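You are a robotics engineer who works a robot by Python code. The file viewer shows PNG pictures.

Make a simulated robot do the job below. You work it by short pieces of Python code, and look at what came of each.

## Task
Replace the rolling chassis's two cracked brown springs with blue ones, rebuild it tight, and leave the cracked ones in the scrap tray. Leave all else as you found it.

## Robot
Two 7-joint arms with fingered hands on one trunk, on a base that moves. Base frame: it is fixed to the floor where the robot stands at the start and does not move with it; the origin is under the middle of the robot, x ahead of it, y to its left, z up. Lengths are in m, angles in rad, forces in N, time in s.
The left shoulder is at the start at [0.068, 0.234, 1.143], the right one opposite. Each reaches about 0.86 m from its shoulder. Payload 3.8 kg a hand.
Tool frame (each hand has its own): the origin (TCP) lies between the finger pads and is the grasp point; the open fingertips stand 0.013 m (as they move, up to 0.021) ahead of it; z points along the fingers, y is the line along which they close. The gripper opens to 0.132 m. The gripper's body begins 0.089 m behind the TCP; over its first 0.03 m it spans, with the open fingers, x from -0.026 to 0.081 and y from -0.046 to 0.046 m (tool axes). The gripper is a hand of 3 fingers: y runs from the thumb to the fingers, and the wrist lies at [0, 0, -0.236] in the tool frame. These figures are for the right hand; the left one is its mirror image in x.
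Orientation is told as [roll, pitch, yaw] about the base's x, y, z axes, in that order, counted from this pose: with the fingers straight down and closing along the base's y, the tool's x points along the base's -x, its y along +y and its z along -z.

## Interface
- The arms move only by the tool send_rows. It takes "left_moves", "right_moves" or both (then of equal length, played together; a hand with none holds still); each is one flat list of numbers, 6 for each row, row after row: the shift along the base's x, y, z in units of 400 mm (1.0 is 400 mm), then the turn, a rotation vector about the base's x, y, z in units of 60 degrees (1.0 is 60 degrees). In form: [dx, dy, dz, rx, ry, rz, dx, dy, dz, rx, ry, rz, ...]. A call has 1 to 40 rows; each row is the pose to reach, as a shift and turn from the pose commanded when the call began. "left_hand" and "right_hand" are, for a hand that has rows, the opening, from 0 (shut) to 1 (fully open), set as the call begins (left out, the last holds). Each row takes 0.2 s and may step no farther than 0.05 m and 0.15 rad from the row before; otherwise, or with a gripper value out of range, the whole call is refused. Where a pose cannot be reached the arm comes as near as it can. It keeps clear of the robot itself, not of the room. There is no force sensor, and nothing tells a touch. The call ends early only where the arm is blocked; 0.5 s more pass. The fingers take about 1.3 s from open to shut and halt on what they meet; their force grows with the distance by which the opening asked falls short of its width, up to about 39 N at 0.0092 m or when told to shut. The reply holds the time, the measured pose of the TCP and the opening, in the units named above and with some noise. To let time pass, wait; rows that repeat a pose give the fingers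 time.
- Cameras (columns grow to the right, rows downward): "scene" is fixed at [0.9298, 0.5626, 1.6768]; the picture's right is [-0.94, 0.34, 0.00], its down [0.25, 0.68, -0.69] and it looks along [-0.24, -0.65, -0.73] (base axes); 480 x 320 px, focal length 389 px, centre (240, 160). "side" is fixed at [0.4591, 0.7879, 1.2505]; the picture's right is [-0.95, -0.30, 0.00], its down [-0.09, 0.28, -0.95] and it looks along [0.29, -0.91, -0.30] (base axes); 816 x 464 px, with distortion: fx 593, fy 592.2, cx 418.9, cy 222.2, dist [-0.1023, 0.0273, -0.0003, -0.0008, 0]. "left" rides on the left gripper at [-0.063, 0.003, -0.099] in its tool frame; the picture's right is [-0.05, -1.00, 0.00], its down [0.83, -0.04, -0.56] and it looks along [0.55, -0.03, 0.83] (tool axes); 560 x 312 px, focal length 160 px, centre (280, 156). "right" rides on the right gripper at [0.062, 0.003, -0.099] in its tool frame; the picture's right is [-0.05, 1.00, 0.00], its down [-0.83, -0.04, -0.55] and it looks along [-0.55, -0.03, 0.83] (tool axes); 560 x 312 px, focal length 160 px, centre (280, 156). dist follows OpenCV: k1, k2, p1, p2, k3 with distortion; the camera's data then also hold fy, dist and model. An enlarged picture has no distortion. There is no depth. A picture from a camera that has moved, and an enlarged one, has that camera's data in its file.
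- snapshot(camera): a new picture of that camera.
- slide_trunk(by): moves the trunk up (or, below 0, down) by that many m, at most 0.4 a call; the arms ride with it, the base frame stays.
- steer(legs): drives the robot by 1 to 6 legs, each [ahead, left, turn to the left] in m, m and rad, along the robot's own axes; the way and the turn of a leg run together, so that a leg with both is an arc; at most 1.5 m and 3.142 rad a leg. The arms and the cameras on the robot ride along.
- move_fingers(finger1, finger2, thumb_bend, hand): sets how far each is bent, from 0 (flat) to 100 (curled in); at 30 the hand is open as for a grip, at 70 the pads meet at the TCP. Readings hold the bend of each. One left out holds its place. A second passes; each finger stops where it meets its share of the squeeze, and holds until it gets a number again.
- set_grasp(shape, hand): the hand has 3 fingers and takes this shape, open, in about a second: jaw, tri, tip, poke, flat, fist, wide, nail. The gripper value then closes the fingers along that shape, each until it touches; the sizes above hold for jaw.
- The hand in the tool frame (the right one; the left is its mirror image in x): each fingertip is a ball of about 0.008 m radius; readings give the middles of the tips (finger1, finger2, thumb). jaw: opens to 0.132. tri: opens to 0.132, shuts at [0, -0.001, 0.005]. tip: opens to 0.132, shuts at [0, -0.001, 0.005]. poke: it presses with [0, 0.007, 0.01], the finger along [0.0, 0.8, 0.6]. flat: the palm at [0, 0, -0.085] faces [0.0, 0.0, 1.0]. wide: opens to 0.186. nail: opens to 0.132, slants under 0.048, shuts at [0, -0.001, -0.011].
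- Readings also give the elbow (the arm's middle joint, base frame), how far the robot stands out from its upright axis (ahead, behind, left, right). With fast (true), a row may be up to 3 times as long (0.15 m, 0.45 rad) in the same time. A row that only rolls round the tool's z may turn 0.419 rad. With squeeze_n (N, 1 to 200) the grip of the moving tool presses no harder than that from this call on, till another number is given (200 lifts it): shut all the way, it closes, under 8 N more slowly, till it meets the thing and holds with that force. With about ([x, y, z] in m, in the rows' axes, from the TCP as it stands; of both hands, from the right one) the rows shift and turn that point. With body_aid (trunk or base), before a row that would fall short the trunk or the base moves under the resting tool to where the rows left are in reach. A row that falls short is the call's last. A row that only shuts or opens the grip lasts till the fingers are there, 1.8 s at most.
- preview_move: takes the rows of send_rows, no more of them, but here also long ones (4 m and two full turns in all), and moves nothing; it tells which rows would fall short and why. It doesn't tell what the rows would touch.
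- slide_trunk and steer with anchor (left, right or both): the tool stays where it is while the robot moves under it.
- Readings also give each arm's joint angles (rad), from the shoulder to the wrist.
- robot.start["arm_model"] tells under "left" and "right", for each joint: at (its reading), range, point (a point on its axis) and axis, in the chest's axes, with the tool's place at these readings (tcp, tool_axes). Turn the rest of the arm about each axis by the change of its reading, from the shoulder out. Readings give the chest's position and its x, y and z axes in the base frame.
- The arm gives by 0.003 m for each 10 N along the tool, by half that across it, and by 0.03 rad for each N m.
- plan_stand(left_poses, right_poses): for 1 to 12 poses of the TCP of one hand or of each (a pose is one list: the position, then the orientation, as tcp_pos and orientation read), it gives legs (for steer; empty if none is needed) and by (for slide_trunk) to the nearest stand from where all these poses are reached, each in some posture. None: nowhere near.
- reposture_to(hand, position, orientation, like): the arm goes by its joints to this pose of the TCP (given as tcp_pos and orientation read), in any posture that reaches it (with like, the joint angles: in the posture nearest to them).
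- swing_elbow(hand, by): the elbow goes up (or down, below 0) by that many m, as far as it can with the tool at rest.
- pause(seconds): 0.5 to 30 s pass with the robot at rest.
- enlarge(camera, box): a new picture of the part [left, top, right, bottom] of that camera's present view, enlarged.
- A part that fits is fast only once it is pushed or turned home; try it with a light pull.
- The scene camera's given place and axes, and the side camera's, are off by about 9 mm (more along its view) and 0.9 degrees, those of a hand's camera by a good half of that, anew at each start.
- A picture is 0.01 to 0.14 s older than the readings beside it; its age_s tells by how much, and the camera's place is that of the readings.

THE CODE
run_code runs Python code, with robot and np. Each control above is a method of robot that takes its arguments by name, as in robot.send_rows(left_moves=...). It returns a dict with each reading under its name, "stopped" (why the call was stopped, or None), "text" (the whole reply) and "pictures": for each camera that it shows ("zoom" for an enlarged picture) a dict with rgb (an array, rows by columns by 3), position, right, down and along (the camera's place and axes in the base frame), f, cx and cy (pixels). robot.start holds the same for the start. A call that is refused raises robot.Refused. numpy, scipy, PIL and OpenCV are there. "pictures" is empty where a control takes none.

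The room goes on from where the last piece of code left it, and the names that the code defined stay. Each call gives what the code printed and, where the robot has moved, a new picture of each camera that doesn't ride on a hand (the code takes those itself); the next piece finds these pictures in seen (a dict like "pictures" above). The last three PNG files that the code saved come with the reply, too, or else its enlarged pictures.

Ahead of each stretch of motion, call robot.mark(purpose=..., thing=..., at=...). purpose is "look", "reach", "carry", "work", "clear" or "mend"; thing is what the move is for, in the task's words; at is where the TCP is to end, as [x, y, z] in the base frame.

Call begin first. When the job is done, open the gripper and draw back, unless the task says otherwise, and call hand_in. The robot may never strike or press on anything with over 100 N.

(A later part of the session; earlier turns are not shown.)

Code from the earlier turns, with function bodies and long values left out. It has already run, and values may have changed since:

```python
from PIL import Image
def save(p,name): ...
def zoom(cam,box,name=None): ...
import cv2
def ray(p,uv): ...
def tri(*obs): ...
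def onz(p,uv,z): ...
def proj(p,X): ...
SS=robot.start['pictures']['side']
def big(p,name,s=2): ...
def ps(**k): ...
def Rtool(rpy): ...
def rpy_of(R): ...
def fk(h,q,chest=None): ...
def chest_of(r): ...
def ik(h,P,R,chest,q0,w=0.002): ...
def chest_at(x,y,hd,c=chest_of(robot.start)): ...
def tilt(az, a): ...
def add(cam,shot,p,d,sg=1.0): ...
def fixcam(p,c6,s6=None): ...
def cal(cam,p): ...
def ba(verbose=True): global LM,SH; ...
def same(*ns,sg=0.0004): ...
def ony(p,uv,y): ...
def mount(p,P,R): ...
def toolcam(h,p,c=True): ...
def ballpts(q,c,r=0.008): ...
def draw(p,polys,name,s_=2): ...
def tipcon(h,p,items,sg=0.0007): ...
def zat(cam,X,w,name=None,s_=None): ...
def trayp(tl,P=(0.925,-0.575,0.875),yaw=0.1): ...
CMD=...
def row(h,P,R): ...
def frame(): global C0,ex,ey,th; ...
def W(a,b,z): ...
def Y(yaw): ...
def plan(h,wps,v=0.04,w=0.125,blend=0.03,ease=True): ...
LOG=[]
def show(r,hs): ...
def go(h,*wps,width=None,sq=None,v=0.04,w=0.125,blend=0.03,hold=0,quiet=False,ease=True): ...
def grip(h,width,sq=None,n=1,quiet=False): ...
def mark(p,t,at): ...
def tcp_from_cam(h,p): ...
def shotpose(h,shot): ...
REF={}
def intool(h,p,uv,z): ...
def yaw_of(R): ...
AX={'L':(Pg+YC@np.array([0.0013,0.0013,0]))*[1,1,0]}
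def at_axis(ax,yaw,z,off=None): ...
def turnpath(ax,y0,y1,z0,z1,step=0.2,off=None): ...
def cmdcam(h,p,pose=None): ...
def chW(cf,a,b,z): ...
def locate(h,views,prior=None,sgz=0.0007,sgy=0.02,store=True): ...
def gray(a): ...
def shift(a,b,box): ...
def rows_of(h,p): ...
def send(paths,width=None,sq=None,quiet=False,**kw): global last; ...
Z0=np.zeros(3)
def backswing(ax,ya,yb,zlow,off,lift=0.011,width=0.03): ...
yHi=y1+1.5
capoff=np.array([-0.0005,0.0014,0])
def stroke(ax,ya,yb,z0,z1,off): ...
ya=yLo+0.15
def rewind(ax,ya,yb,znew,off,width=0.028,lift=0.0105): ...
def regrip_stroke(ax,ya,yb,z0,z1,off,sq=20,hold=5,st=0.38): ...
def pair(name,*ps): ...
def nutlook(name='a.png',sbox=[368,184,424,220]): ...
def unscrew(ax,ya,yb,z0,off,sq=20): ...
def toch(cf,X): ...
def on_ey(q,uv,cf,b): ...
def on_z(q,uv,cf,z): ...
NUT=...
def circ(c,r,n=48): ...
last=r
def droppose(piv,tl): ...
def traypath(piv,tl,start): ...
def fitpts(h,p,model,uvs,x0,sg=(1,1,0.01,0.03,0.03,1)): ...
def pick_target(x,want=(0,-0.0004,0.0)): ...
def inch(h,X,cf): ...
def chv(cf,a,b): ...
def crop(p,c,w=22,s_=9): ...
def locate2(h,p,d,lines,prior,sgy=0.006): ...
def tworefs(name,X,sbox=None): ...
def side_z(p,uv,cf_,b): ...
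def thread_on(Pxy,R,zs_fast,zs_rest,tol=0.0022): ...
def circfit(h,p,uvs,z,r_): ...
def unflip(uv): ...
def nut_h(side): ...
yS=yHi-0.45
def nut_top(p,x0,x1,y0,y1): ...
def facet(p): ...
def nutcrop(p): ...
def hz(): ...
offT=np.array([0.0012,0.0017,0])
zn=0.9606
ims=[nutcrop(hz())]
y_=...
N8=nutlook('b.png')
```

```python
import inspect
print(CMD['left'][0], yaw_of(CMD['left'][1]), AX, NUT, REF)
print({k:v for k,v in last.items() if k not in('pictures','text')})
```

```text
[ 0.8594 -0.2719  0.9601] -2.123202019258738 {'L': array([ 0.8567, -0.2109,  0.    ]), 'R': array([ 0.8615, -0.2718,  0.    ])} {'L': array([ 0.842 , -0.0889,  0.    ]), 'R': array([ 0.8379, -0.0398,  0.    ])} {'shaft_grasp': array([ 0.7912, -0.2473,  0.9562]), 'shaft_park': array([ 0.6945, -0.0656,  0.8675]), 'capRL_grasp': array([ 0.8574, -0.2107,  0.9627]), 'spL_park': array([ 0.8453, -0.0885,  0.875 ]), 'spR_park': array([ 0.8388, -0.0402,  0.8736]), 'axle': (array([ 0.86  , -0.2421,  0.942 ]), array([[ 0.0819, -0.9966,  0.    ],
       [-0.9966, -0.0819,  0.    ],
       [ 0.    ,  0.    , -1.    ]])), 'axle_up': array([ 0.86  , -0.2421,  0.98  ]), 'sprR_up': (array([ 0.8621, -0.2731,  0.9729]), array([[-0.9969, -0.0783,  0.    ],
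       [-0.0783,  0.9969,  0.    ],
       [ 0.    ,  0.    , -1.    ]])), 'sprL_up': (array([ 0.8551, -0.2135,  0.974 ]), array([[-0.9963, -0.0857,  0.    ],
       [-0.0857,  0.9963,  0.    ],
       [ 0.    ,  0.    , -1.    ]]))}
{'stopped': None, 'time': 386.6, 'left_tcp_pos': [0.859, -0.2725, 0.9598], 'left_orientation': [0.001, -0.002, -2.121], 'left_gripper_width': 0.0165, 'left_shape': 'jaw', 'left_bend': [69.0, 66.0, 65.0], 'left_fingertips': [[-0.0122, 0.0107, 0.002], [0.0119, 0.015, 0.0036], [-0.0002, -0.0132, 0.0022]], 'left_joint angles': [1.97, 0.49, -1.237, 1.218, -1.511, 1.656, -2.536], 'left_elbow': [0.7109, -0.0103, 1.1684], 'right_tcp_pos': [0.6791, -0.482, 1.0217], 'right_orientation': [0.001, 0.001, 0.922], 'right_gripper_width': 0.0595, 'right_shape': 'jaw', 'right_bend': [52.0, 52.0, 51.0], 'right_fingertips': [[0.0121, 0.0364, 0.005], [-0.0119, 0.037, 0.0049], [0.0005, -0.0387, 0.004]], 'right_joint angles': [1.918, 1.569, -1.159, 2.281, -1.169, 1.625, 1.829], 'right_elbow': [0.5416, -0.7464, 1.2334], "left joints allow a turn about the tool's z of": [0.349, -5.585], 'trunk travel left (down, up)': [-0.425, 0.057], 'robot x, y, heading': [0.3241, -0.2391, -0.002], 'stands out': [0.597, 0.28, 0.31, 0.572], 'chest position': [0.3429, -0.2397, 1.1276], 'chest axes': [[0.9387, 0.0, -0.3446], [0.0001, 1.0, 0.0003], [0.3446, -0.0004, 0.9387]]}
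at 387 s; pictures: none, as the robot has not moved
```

```python
a0,b0=nutlook('a.png')
s=robot.snapshot(camera='side')['pictures']['side'];big(s,'b.png',1)
l=robot.snapshot(camera='left')['pictures']['left'];big(l,'c.png',2)
for c,r in LOG[-8:]:
    print(r['time'],r['left_tcp_pos'],r['left_orientation'],r['left_gripper_width'],r['left_fingertips'], round(yaw_of(c['left'][1]),3) if 'left' in c else None)
```

```text
cam z err -1.8 w 0.0165 [[-0.0122, 0.0107, 0.002], [0.0119, 0.015, 0.0036], [-0.0002, -0.0132, 0.0022]] t 386.6
365.0 [0.86, -0.2719, 0.9619] [0.004, -0.002, -2.137] 0.0144 [[-0.0123, 0.0143, 0.0053], [0.0123, 0.0142, 0.0046], [0.0003, -0.0155, 0.0043]] -2.133
370.1 [0.8615, -0.2709, 0.9616] [-0.001, 0.004, 2.818] 0.0283 [[-0.0123, 0.0223, 0.0052], [0.0115, 0.0199, 0.0046], [0.0, -0.0231, 0.0035]] 2.817
375.0 [0.8616, -0.2707, 0.9609] [0.004, -0.006, -2.138] 0.0137 [[-0.0115, 0.0139, 0.0052], [0.0118, 0.0131, 0.0047], [0.0001, -0.0153, 0.0043]] -2.133
379.4 [0.8601, -0.2685, 0.9621] [-0.002, 0.003, 2.818] 0.0279 [[-0.0128, 0.0213, 0.0042], [0.0113, 0.0216, 0.0061], [0.0008, -0.0229, 0.0033]] 2.817
381.3 [0.8604, -0.2685, 0.9602] [-0.002, 0.003, 2.817] 0.0173 [[-0.0122, 0.0107, 0.002], [0.0119, 0.015, 0.0036], [-0.0002, -0.0132, 0.0022]] 2.817
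384.3 [0.8611, -0.2759, 0.9599] [-0.003, -0.002, -1.19] 0.0165 [[-0.0122, 0.0107, 0.002], [0.0119, 0.015, 0.0036], [-0.0002, -0.0132, 0.0022]] -1.183
385.5 [0.8589, -0.274, 0.9588] [0.002, -0.006, -1.656] 0.0165 [[-0.0122, 0.0107, 0.002], [0.0119, 0.015, 0.0036], [-0.0002, -0.0132, 0.0022]] -1.653
386.6 [0.859, -0.2725, 0.9598] [0.001, -0.002, -2.121] 0.0165 [[-0.0122, 0.0107, 0.002], [0.0119, 0.015, 0.0036], [-0.0002, -0.0132, 0.0022]] -2.123
at 387 s; pictures: a.png, b.png, c.png
```

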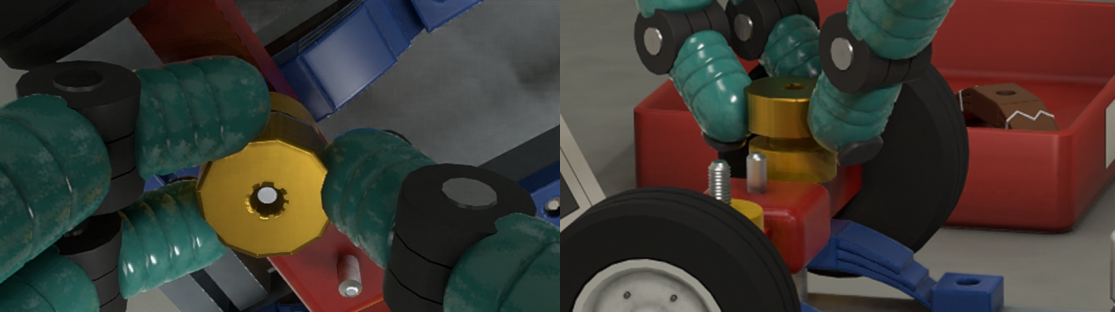

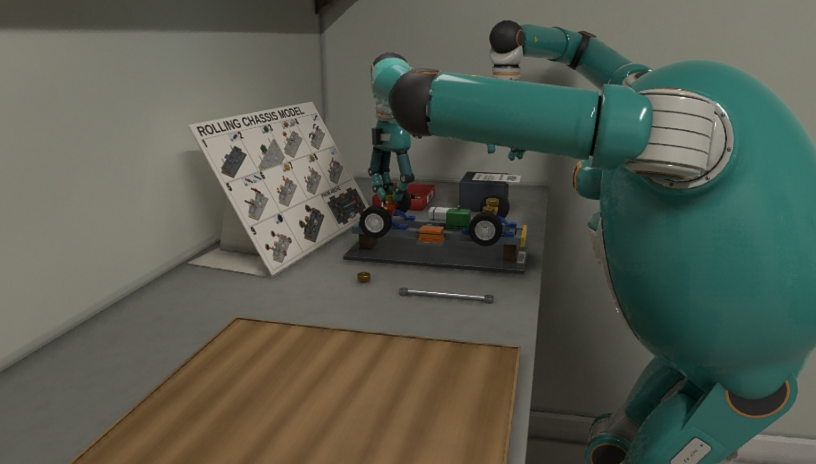

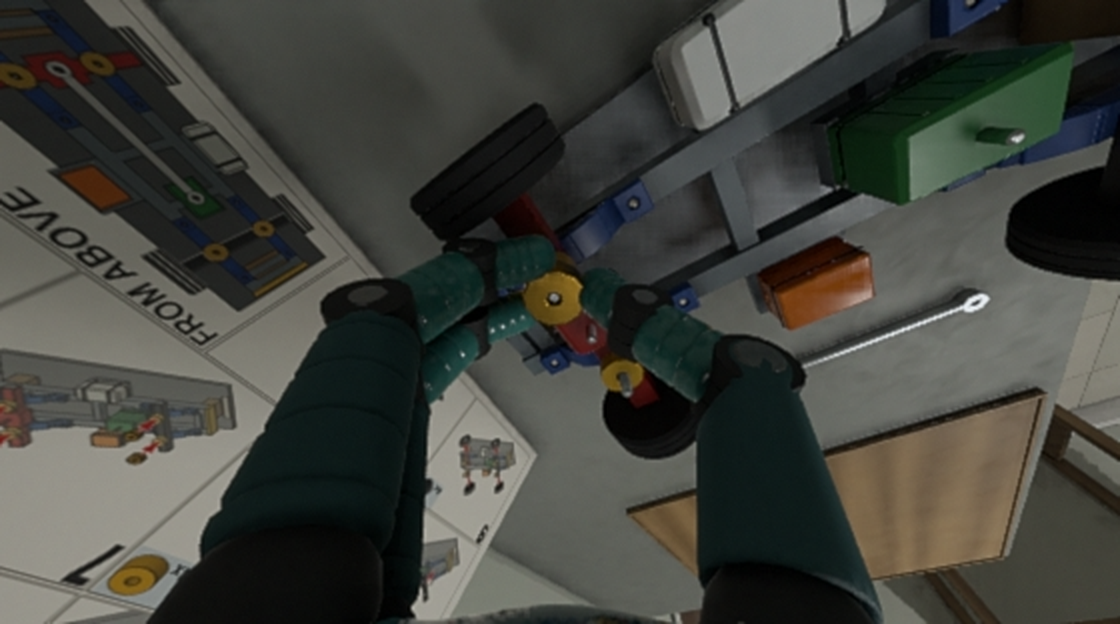

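```python
def rect(p,z,c=(0,0),half=0.014,n=280):
    tq=toolcam('left',p);xs=np.linspace(-half,half,n);X,Yy=np.meshgrid(xs,xs)
    P=np.stack([c[0]+Yy,c[1]-X,np.full_like(X,z)],-1).reshape(-1,3)   # picture right = -y, down = +x
    uv=proj(tq,P).reshape(n,n,2).astype(np.float32)
    return cv2.remap(p['rgb'].astype(np.uint8),uv[...,0],uv[...,1],cv2.INTER_CUBIC)
c=intool('left',a0,(265,197),-0.0012);print(c)
im=rect(a0,-0.0012,c[:2]);Image.fromarray(cv2.resize(im,None,fx=2.5,fy=2.5,interpolation=cv2.INTER_CUBIC)).save('a.png')
```

```text
[ 0.0021  0.0024 -0.0012]
at 387 s; pictures: a.png
```

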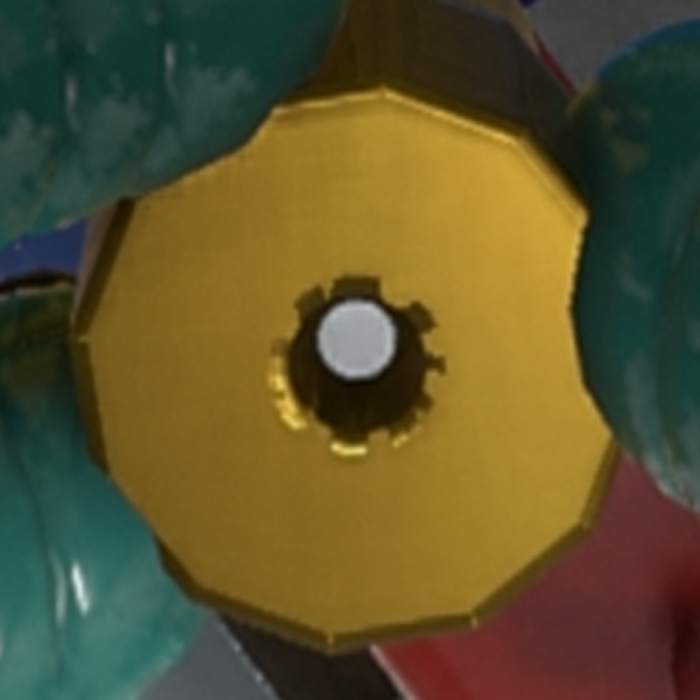

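```python
offT=np.array([0.0012,0.0017,0]);axR=AX['R']
mark('work','right rear thumb nut',at_axis(axR,1.9,0.9600,offT)[0])
r=rewind(axR,yaw_of(CMD['left'][1]),1.9,0.9600,offT)
r=send({'left':[at_axis(axR,1.9,0.9600,offT)]},quiet=False) if False else r
p0=hz();print(r['left_tcp_pos'],r['left_fingertips'],r['left_joint angles'])
a,b=nutlook('a.png')
```

```text
[0.8632, -0.2696, 0.9606] [[-0.012, 0.0222, 0.0048], [0.0131, 0.0223, 0.0052], [0.0005, -0.0225, 0.0038]] [2.033, 0.506, -1.363, 1.199, -1.415, 1.58, 1.461]
cam z err -1.2 w 0.0279 [[-0.012, 0.0222, 0.0048], [0.0131, 0.0223, 0.0052], [0.0005, -0.0225, 0.0038]] t 391.2
at 391 s; pictures: scene, side, a.png
```

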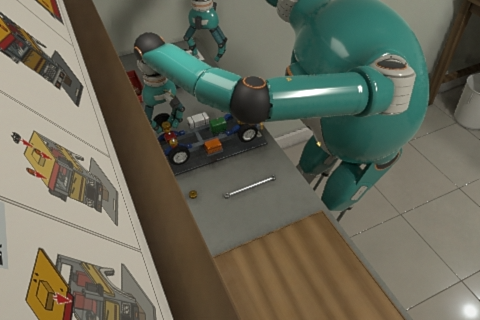

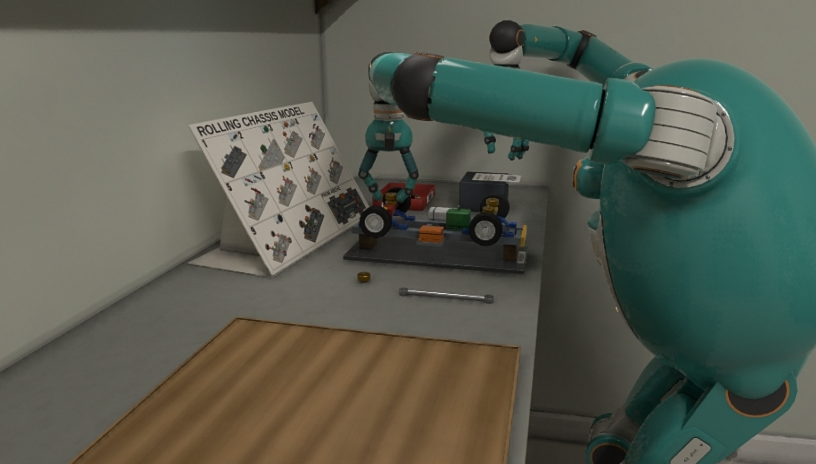

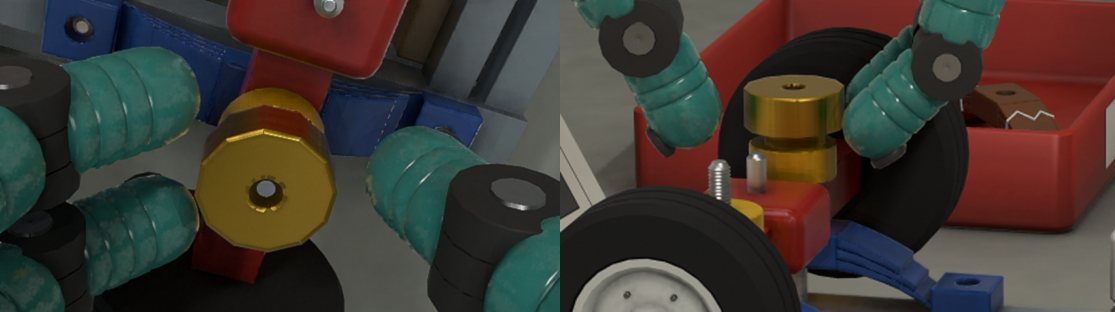

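```python
def strip(name,ps,z=-0.0012,c=None):
    ims=[]
    for p in ps:
        im=cv2.resize(rect(p,z,(0.0018,0.002) if c is None else c,n=280),None,fx=1.3,fy=1.3,interpolation=cv2.INTER_CUBIC);ims.append(im)
    Image.fromarray(np.hstack(ims)).save(name)
r=send({'left':[at_axis(axR,1.9,0.9600,offT)]*2},width=0.0,sq=200);p1=hz()
r=send({'left':turnpath(axR,1.9,1.1,0.9600,0.9597,0.16,offT)});p2=hz()
strip('b.png',[p0,p1,p2]);a,b=nutlook('a.png')
```

```text
left t 392.5 tcp [ 0.8637 -0.2695  0.9603] err mm [1.  0.6 0.3] rpy [-0.005, -0.001, 1.902] w 0.0142 tips [[-0.0116, 0.0136, 0.0038], [0.0124, 0.0158, 0.0047], [0.0008, -0.0142, 0.0042]] q [2.033, 0.506, -1.363, 1.199, -1.415, 1.58, 1.459] elbow [0.7091, -0.0117, 1.1914] chest [0.3445, -0.2407, 1.1279]
left t 394.2 tcp [ 0.8665 -0.2699  0.9594] err mm [ 3.   1.6 -0.3] rpy [-0.002, -0.001, 1.108] w 0.0125 tips [[-0.0123, -0.0007, -0.003], [0.0119, 0.0185, 0.0047], [-0.0001, -0.0115, 0.0024]] q [2.016, 0.497, -1.33, 1.187, -1.443, 1.599, 0.661] elbow [0.7109, -0.0147, 1.1846] chest [0.3436, -0.2397, 1.1284]
cam z err -0.6 w 0.0125 [[-0.0123, -0.0007, -0.003], [0.0119, 0.0185, 0.0047], [-0.0001, -0.0115, 0.0024]] t 394.2
at 394 s; pictures: scene, side, b.png, a.png
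```

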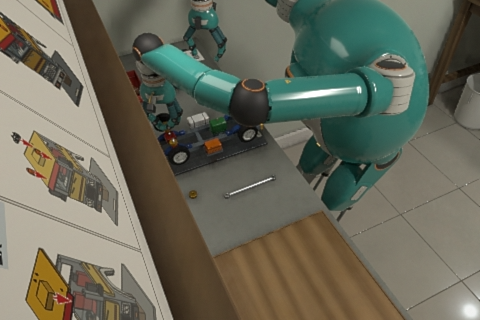

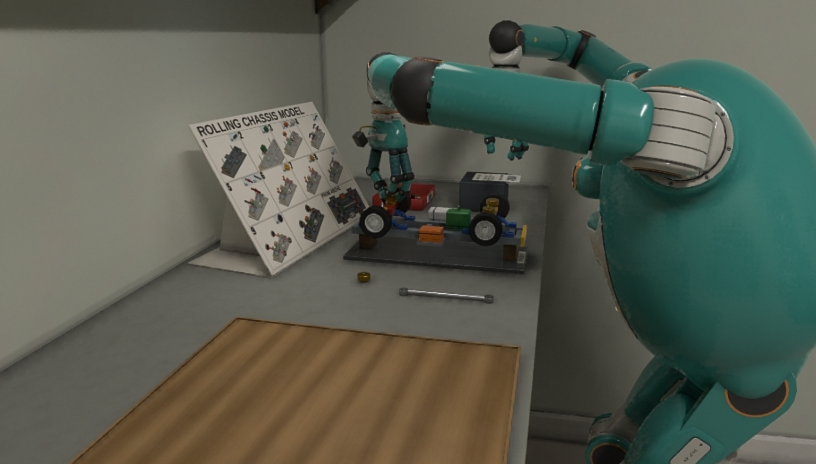

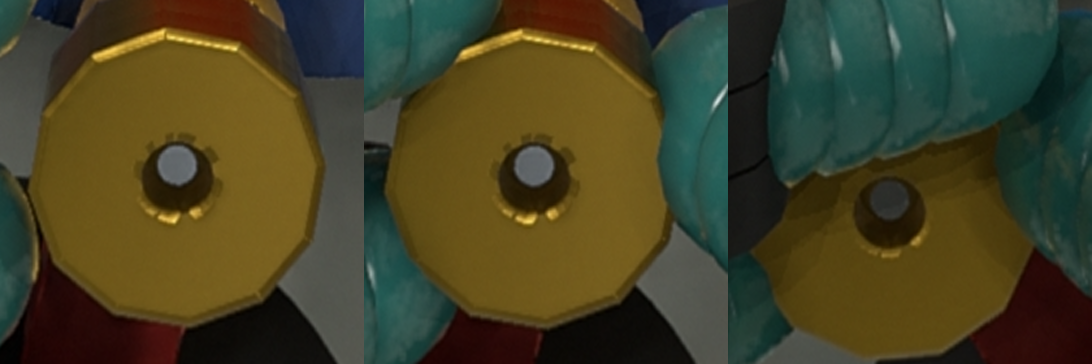

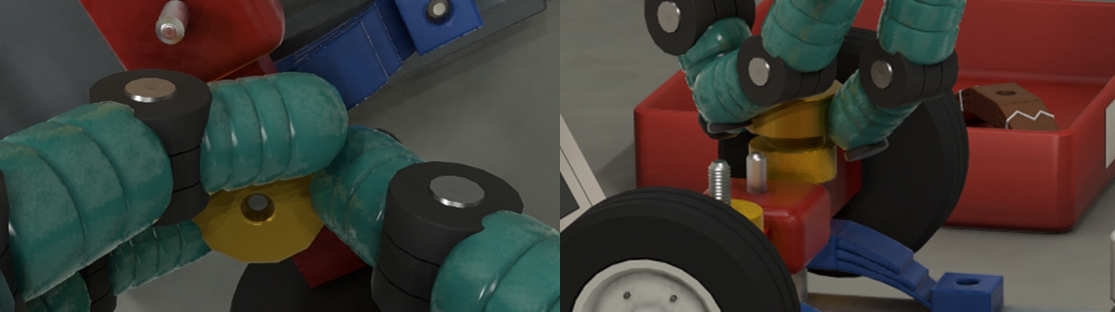

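```python
mark('mend','right rear thumb nut',at_axis(axR,1.1,0.9597,Z0+[0,0.0014,0])[0])
r=send({'left':[at_axis(axR,1.1,0.9597,offT),at_axis(axR,1.1,0.9597,np.array([0.0003,0.0014,0]))]*1+[at_axis(axR,1.1,0.9597,np.array([0.0003,0.0014,0]))]*2},width=0.026)
a3,b3=nutlook('a.png')
p3=zoom('left',[240,128,316,171])
def centre(p,z):
    im=rect(p,z,(0.001,0.002),half=0.008,n=320).astype(float);m=(im.min(2)>95)&(np.abs(im[...,0]-im[...,2])<25)
    n,l,st,ce=cv2.connectedComponentsWithStats(m.astype(np.uint8));k=1+np.argmax(st[1:,4]);u,v=ce[k]
    return np.array([0.001+(v/319-.5)*0.016,0.002-(u/319-.5)*0.016]),st[k]
for p in (a0,p0,p1,p2,a3):
    try: print(centre(p,0.0))
    except Exception as e: print(e)
ims=[cv2.resize(rect(p,-0.0012,c,half=0.013,n=260),None,fx=2,fy=2,interpolation=cv2.INTER_CUBIC) for p,c in((p0,(0.0018,0.0023)),(a3,(0.0008,0.002)))]
Image.fromarray(np.hstack(ims)).save('b.png')
pair('c.png',b0,b3)
```

```text
left t 395.9 tcp [ 0.8621 -0.2735  0.9612] err mm [-0.8 -1.4  1.5] rpy [0.0, 0.001, 1.1] w 0.0256 tips [[-0.0117, 0.0207, 0.005], [0.0119, 0.021, 0.0055], [0.0002, -0.0224, 0.0042]] q [2.016, 0.497, -1.328, 1.197, -1.44, 1.6, 0.663] elbow [0.7109, -0.0147, 1.1846] chest [0.3442, -0.2408, 1.1284]
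cam z err -0.9 w 0.0256 [[-0.0117, 0.0207, 0.005], [0.0119, 0.021, 0.0055], [0.0002, -0.0224, 0.0042]] t 395.9
(array([0.0024, 0.0021]), array([ 127,  158,   62,   62, 3053], dtype=int32))
(array([0.0012, 0.0024]), array([ 124,  136,   58,   57, 2556], dtype=int32))
(array([0.0013, 0.0027]), array([ 114,  137,   57,   58, 1881], dtype=int32))
(array([-0.0069,  0.0076]), array([44,  0,  8,  5, 27], dtype=int32))
attempt to get argmax of an empty sequence
at 396 s; pictures: scene, side, a.png, b.png, c.png
```

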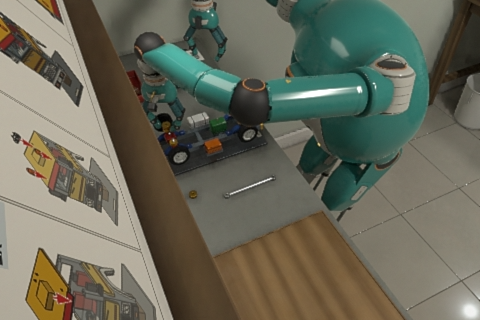

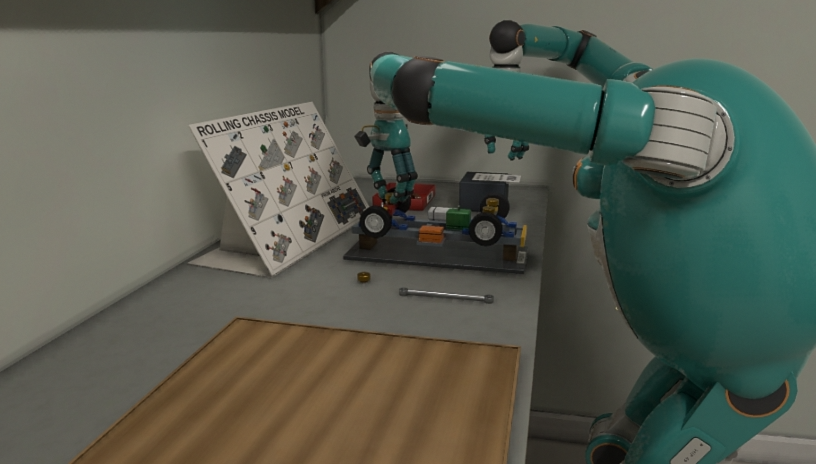

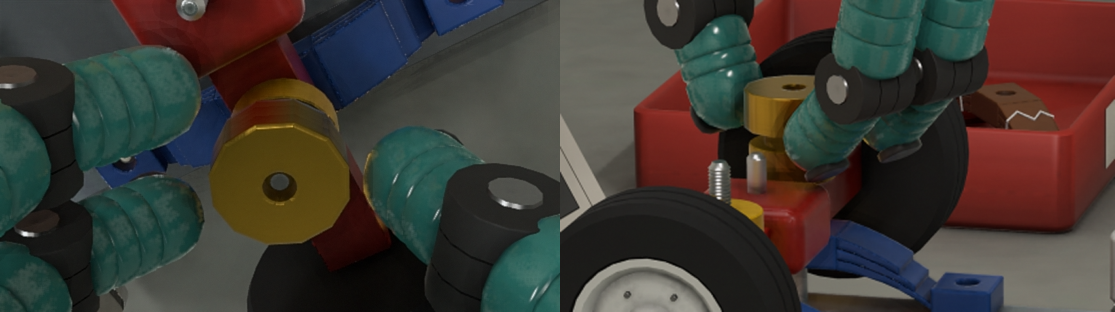

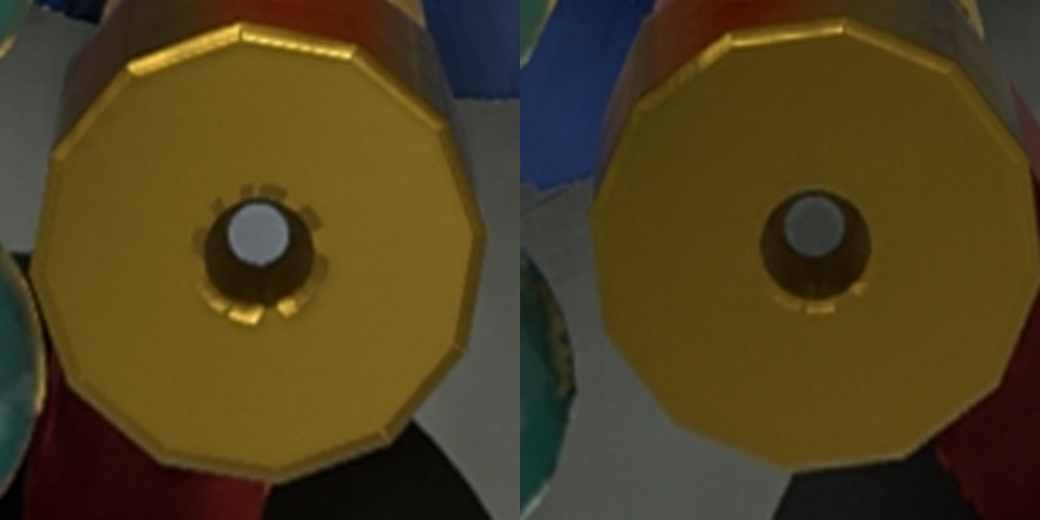

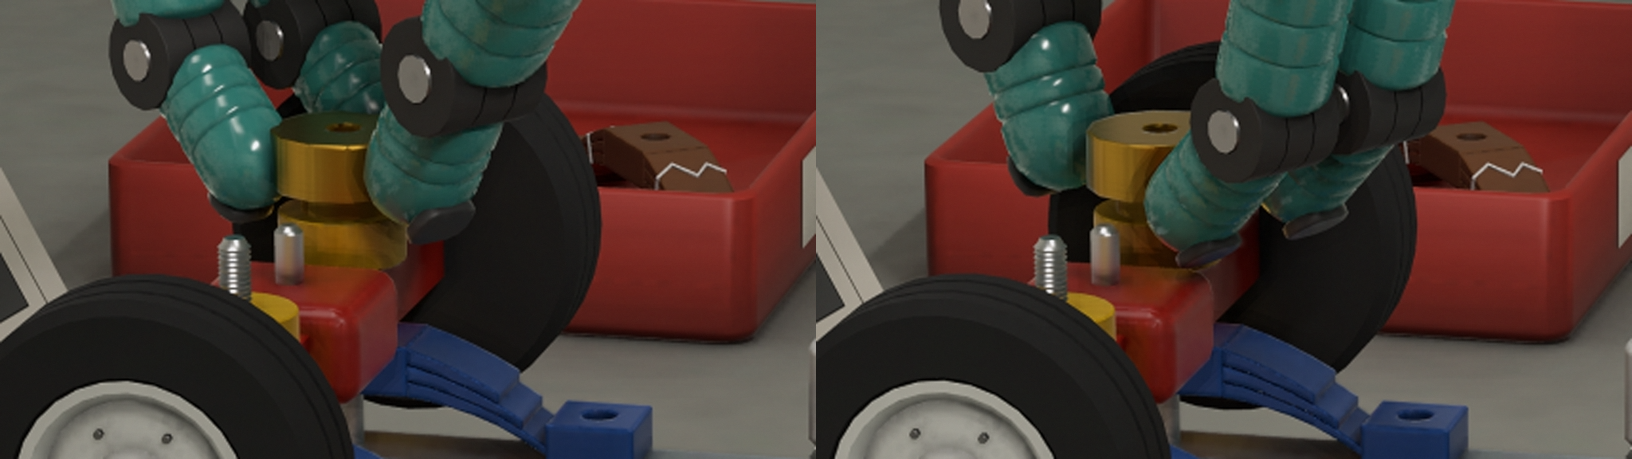

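```python
offM=np.array([0.0006,0.0014,0])
mark('work','right rear thumb nut',at_axis(axR,0.85,0.9592,offM)[0])
r=send({'left':[at_axis(axR,1.1,0.9594,offM)]*3},width=0.0,sq=200);p1=hz()
r=send({'left':[at_axis(axR,y,0.9592,offM) for y in (1.04,0.97,0.90,0.85)]});p2=hz()
strip('b.png',[a3,p1,p2],c=(0.0008,0.0014));a,b=nutlook('a.png')
```

```text
left t 397.4 tcp [ 0.8639 -0.2717  0.9593] err mm [ 0.9  0.2 -0.1] rpy [0.0, 0.001, 1.1] w 0.0129 tips [[-0.0126, 0.0103, 0.0047], [0.012, 0.0138, 0.0052], [-0.0008, -0.0156, 0.0031]] q [2.016, 0.499, -1.328, 1.196, -1.44, 1.599, 0.661] elbow [0.7113, -0.0144, 1.1822] chest [0.3446, -0.2407, 1.1284]
left t 398.5 tcp [ 0.8634 -0.2727  0.9586] err mm [ 0.5 -0.5 -0.6] rpy [0.004, 0.001, 0.863] w 0.0135 tips [[-0.0126, 0.0103, 0.0047], [0.012, 0.0138, 0.0052], [-0.0002, -0.0152, 0.003]] q [2.011, 0.492, -1.319, 1.185, -1.447, 1.607, 0.419] elbow [0.7084, -0.0181, 1.1809] chest [0.3433, -0.2394, 1.1287]
cam z err -0.4 w 0.0135 [[-0.0126, 0.0103, 0.0047], [0.012, 0.0138, 0.0052], [-0.0002, -0.0152, 0.003]] t 398.5
at 398 s; pictures: scene, side, b.png, a.png
```

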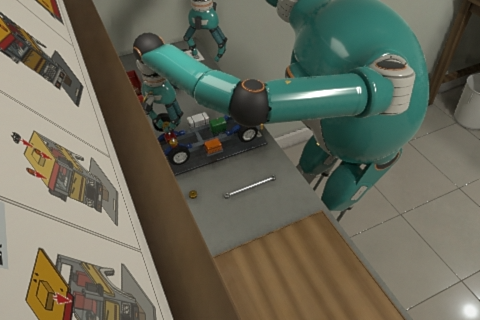

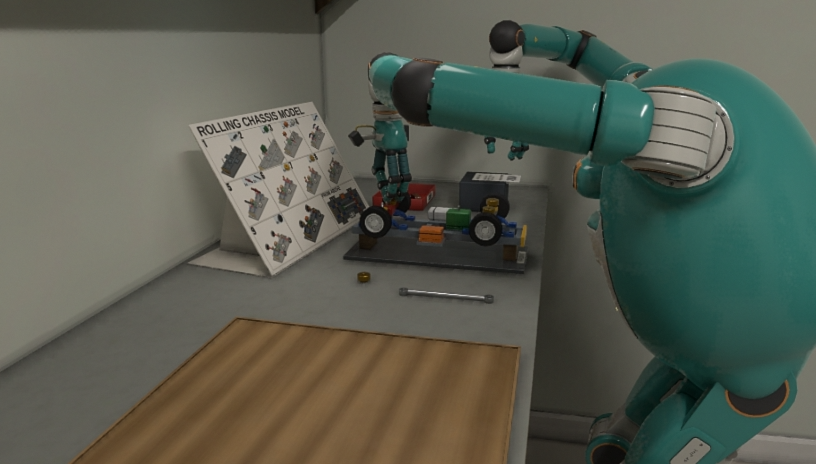

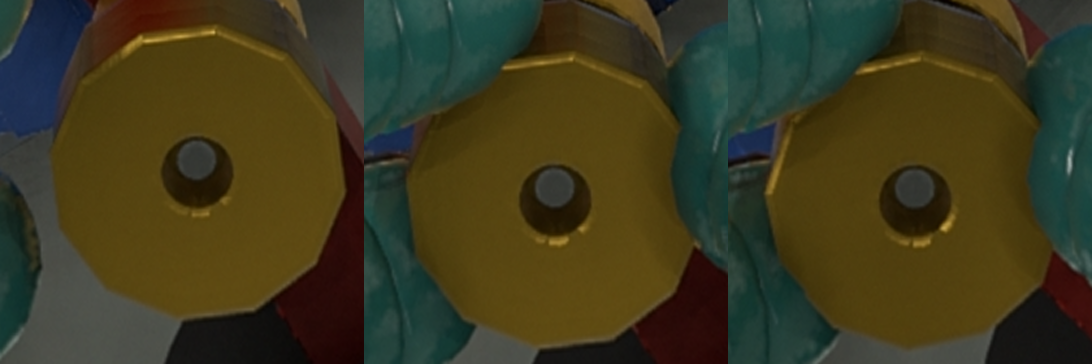

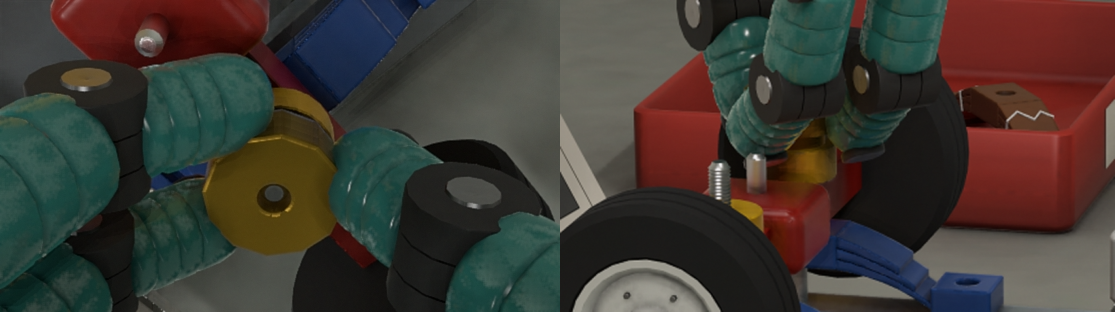

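```python
r=send({'left':[at_axis(axR,y,0.9592,offM) for y in (0.80,0.74,0.68,0.64)]});p3=hz()
strip('b.png',[p1,p2,p3],c=(0.0018,0.0012));a,b=nutlook('a.png')
```

```text
left t 399.6 tcp [ 0.8634 -0.2731  0.9586] err mm [ 0.6 -0.6 -0.6] rpy [0.002, 0.005, 0.65] w 0.0136 tips [[-0.0126, 0.0103, 0.0047], [0.012, 0.0138, 0.0052], [-0.0002, -0.0152, 0.003]] q [2.007, 0.49, -1.312, 1.185, -1.452, 1.611, 0.204] elbow [0.7099, -0.0161, 1.1782] chest [0.3432, -0.2397, 1.1287]
cam z err -1.2 w 0.0136 [[-0.0126, 0.0103, 0.0047], [0.012, 0.0138, 0.0052], [-0.0002, -0.0152, 0.003]] t 399.6
at 400 s; pictures: scene, side, b.png, a.png
```

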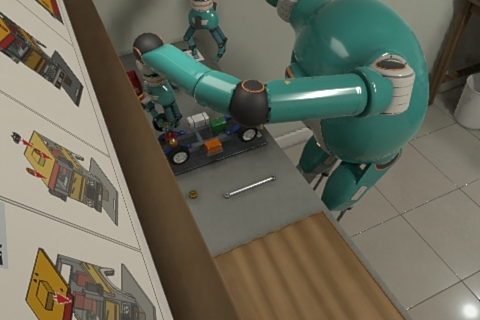

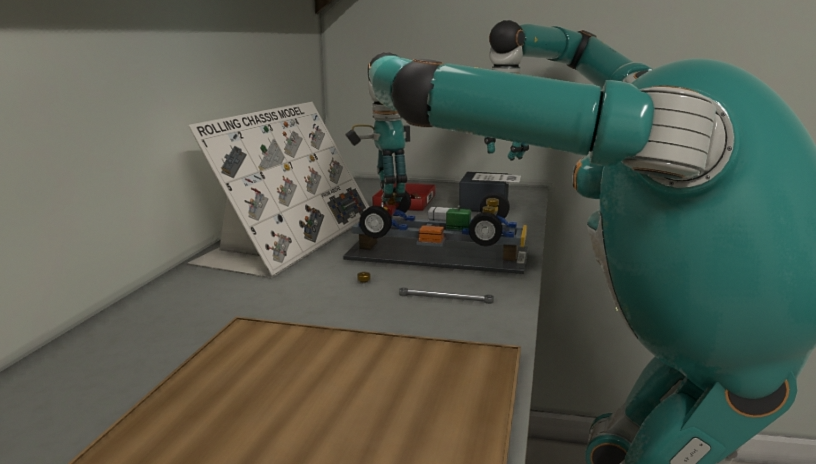

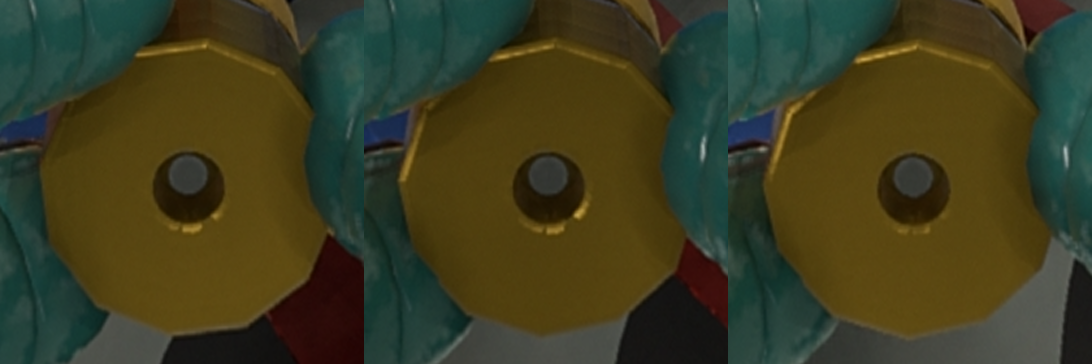

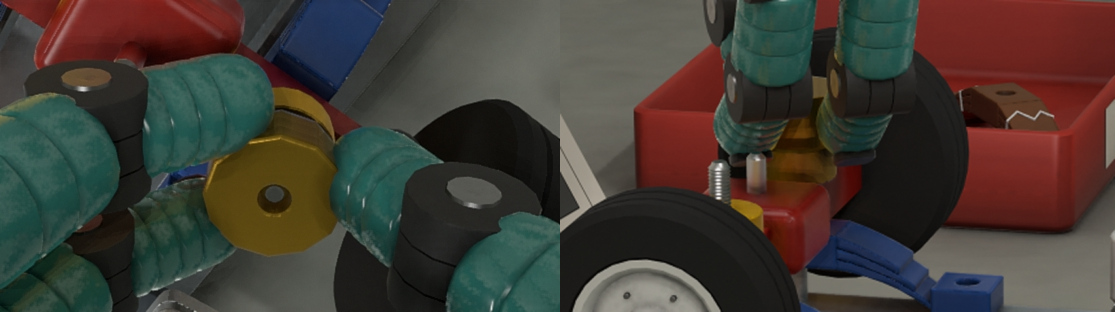

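```python
r=send({'left':[at_axis(axR,y,0.9592,offM) for y in (0.59,0.52,0.45,0.40)]});p4=hz()
strip('b.png',[p2,p3,p4],c=(0.0018,0.0012));a,b=nutlook('a.png')
print('stand shift',shift(b0,b,(0,300,400,460)))
```

```text
left t 400.6 tcp [ 0.8633 -0.2731  0.9597] err mm [ 0.7 -0.3  0.5] rpy [0.002, 0.004, 0.415] w 0.0136 tips [[-0.0126, 0.0103, 0.0047], [0.0128, 0.0126, 0.0049], [-0.0002, -0.0152, 0.003]] q [2.002, 0.49, -1.304, 1.185, -1.457, 1.616, -0.028] elbow [0.7142, -0.0142, 1.1778] chest [0.3435, -0.2397, 1.1287]
cam z err -0.3 w 0.0136 [[-0.0126, 0.0103, 0.0047], [0.0128, 0.0126, 0.0049], [-0.0002, -0.0152, 0.003]] t 400.6
Traceback (most recent call last):
  File "code114", line 4, in <module>
    print('stand shift',shift(b0,b,(0,300,400,460)))
                        ~~~~~^^^^^^^^^^^^^^^^^^^^^^
  File "code39", line 4, in shift
    l,t,r_,b_=box;A=gray(a)[t:b_,l:r_];B=gray(b)[t:b_,l:r_];M=np.eye(2,3,dtype=np.float32)
                    ~~~~^^^
  File "code39", line 2, in gray
    def gray(a): return cv2.cvtColor(np.asarray(a).astype(np.uint8),cv2.COLOR_RGB2GRAY).astype(np.float32)
                                     ~~~~~~~~~~~~~~~~~~~~^^^^^^^^^^
TypeError: int() argument must be a string, a bytes-like object or a real number, not 'dict'
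at 401 s; pictures: scene, side, b.png, a.png
```

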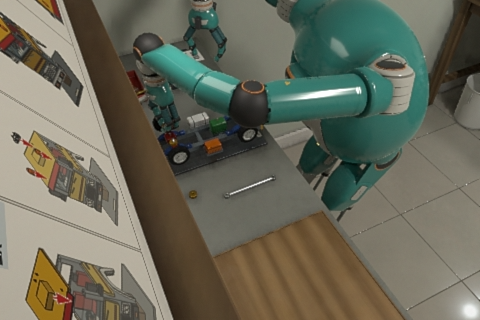

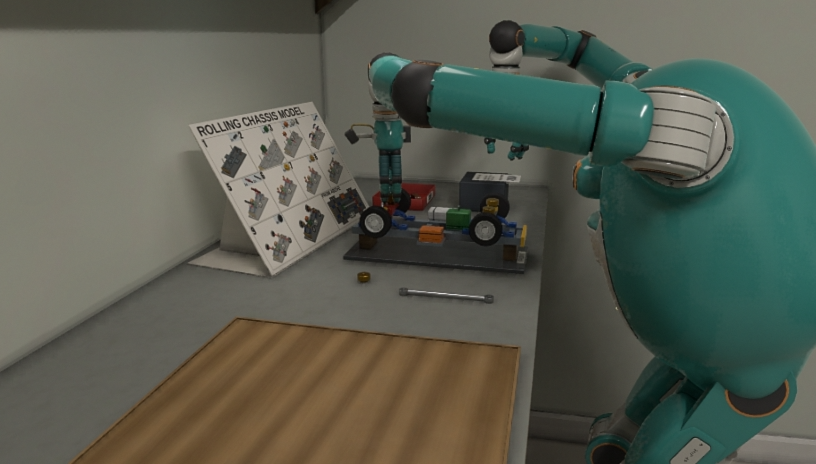

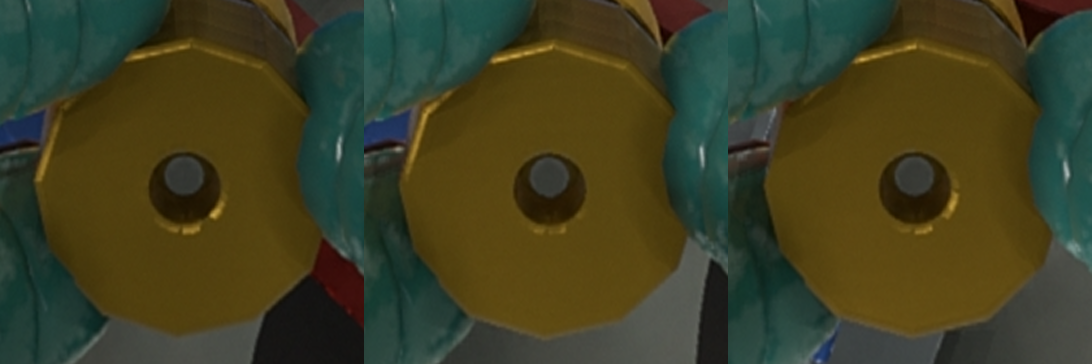

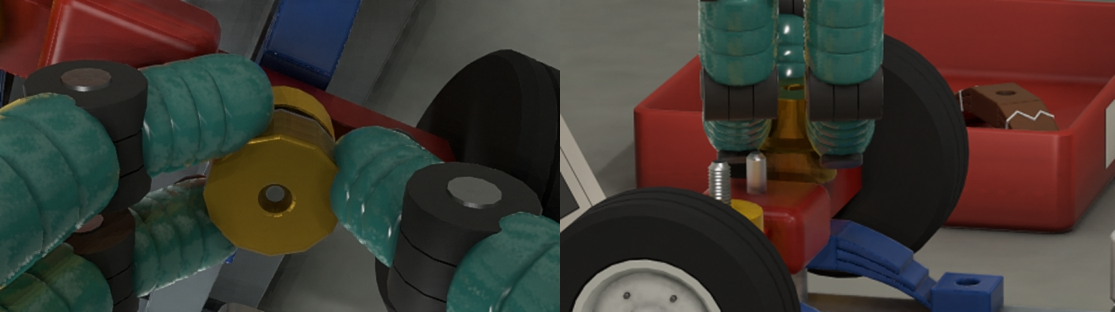

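```python
def phase(p,c=(0.0022,0.0012),z=-0.0012):
    n=560;half=0.016;im=rect(p,z,c,half,n).astype(np.float32);im=cv2.GaussianBlur(im,(0,0),1.5)
    yl=(im[...,0]-im[...,2])/(im.sum(2)+10);th_=np.radians(np.arange(-48,50,1.0));rs=np.arange(0.007,0.0145,0.00002);out=[]
    for t in th_:
        u=((n-1)/2+rs*np.sin(t)/half*(n-1)/2).astype(np.float32);v=((n-1)/2+rs*np.cos(t)/half*(n-1)/2).astype(np.float32)
        g=cv2.remap(im[...,1]-im[...,2],u[None],v[None],cv2.INTER_LINEAR)[0];d=np.convolve(np.gradient(g),np.ones(9)/9,'same');out.append(rs[10+np.argmin(d[10:-10])])
    out=np.array(out);A=np.c_[np.ones_like(th_),np.cos(th_),np.sin(th_),np.cos(12*th_),np.sin(12*th_)];w=np.ones_like(out)
    for _ in range(6):
        x=np.linalg.lstsq(A*w[:,None],out*w,rcond=None)[0];e=out-A@x;w=1/np.sqrt(1+(e/0.00008)**2)
    return round(float(np.degrees(np.arctan2(x[4],x[3]))/12),1),round(float(np.hypot(x[3],x[4])*1000),2),round(float(np.median(abs(e))*1000),2)
print([phase(p) for p in (p1,p2,p3,p4)], shift(b0['rgb'],b['rgb'],(0,300,400,460)))
```

```text
[(-4.9, 0.15, 0.04), (-1.8, 0.16, 0.03), (-1.0, 0.16, 0.03), (0.4, 0.15, 0.03)] [-0.3498  0.5878]
at 401 s; pictures: none, as the robot has not moved
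```

```python
def tighten(ax,y,z,off,ymin,step=0.24,maxn=4):
    ph=phase(hz())[0];ps=[]
    for i in range(maxn):
        if y-step<ymin: print('end of travel');break
        r=send({'left':[at_axis(ax,y-u*step,z,off) for u in (0.22,0.5,0.78,1)]},quiet=True);y-=step
        p=hz();ps.append(p);q=phase(p);d=(q[0]-ph+8)%30-8;ph=q[0];t=np.array(r['left_fingertips'])
        lag=(r['left_orientation'][2]-y+np.pi)%(2*np.pi)-np.pi
        print('yaw',round(y,2),'lag',round(lag,3),'slip deg',round(d,1),q,t[:,1:].tolist(),((np.array(r['left_tcp_pos'])-CMD['left'][0])*1000).round(1))
        if d>7 or min(t[0,1],t[1,1])<0.008 or lag>0.024: print('stopped following');break
    return y,ps
y_,ps=tighten(axR,0.40,0.9592,offM,-2.1,maxn=3)
strip('b.png',([p4]+ps)[-3:],c=(0.0018,0.0012));a,b=nutlook('a.png');print(shift(b0['rgb'],b['rgb'],(0,300,400,460)))
```

```text
yaw 0.16 lag 0.014 slip deg 3.0 (3.6, 0.14, 0.03) [[0.0103, 0.0047], [0.0144, 0.0047], [-0.0152, 0.003]] [ 0.9 -0.6  0.7]
yaw -0.08 lag 0.012 slip deg 15.5 (-10.9, 0.07, 0.09) [[0.0131, 0.0056], [0.0117, 0.005], [-0.0152, 0.003]] [-0.5 -0.5 -0.3]
stopped following
cam z err -0.0 w 0.0138 [[-0.0115, 0.0131, 0.0056], [0.0116, 0.0117, 0.005], [-0.0002, -0.0152, 0.003]] t 402.8
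[-0.2782  0.7127]
at 403 s; pictures: scene, side, b.png, a.png
```

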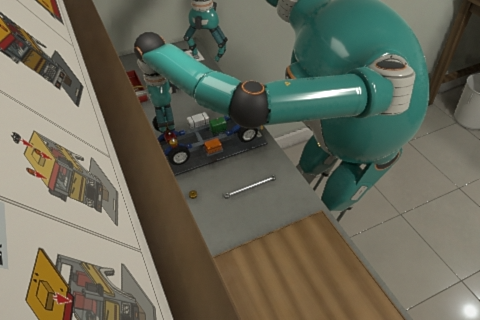

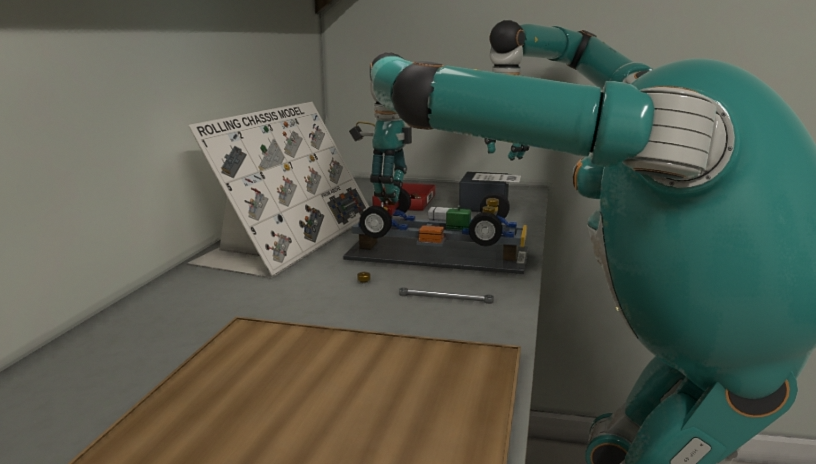

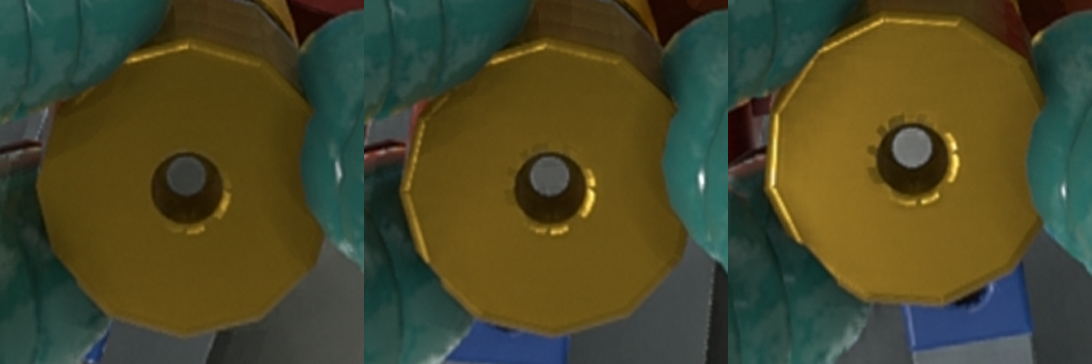

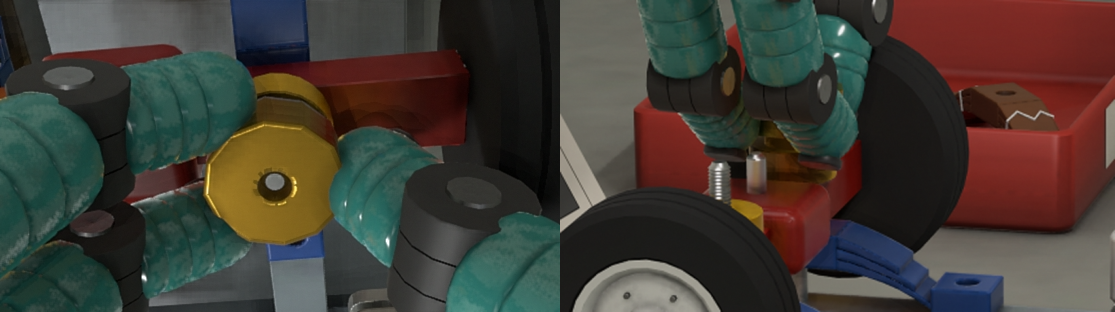

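```python
offG=np.array([0.0014,0.0014,0])
r=send({'left':[at_axis(axR,-0.05,0.9595,offG),at_axis(axR,0.0,0.9595,offG)]},width=0.019);pa=hz()
r=send({'left':[at_axis(axR,0.0,0.9594,offG)]*2},width=0.0,sq=200);pb=hz();print(phase(pa),phase(pb))
y_,ps=tighten(axR,0.0,0.9594,offG,-2.1,maxn=1)
strip('b.png',[pa,pb,ps[0]],c=(0.0018,0.0012));a,b=nutlook('a.png');print(shift(b0['rgb'],b['rgb'],(0,300,400,460)))
```

```text
left t 403.7 tcp [ 0.8628 -0.2738  0.9583] err mm [-0.1 -0.6 -1.2] rpy [0.002, -0.001, 0.004] w 0.0179 tips [[-0.0118, 0.0156, 0.0052], [0.0121, 0.0151, 0.0049], [-0.0006, -0.0194, 0.0041]] q [1.997, 0.487, -1.293, 1.192, -1.471, 1.623, -0.431] elbow [0.7108, -0.0191, 1.1785] chest [0.3439, -0.2387, 1.1287]
left t 404.6 tcp [ 0.8646 -0.2727  0.9587] err mm [ 1.7  0.5 -0.7] rpy [0.002, -0.002, 0.004] w 0.0175 tips [[-0.0118, 0.0098, 0.0034], [0.0115, 0.0152, 0.0039], [-0.0001, -0.0174, 0.0027]] q [1.997, 0.485, -1.295, 1.187, -1.475, 1.621, -0.435] elbow [0.7108, -0.0191, 1.1785] chest [0.3445, -0.2426, 1.1291]
(13.1, 0.12, 0.06) (12.3, 0.13, 0.05)
yaw -0.24 lag 0.014 slip deg 11.0 (-7.0, 0.06, 0.07) [[0.0071, 0.0028], [0.0152, 0.0039], [-0.0154, 0.0014]] [ 4.3 -2.1 -0.2]
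stopped following
cam z err -2.0 w 0.0168 [[-0.0122, 0.0071, 0.0028], [0.0115, 0.0152, 0.0039], [0.0, -0.0154, 0.0014]] t 405.7
[-0.2065  0.7034]
at 406 s; pictures: scene, side, b.png, a.png
```

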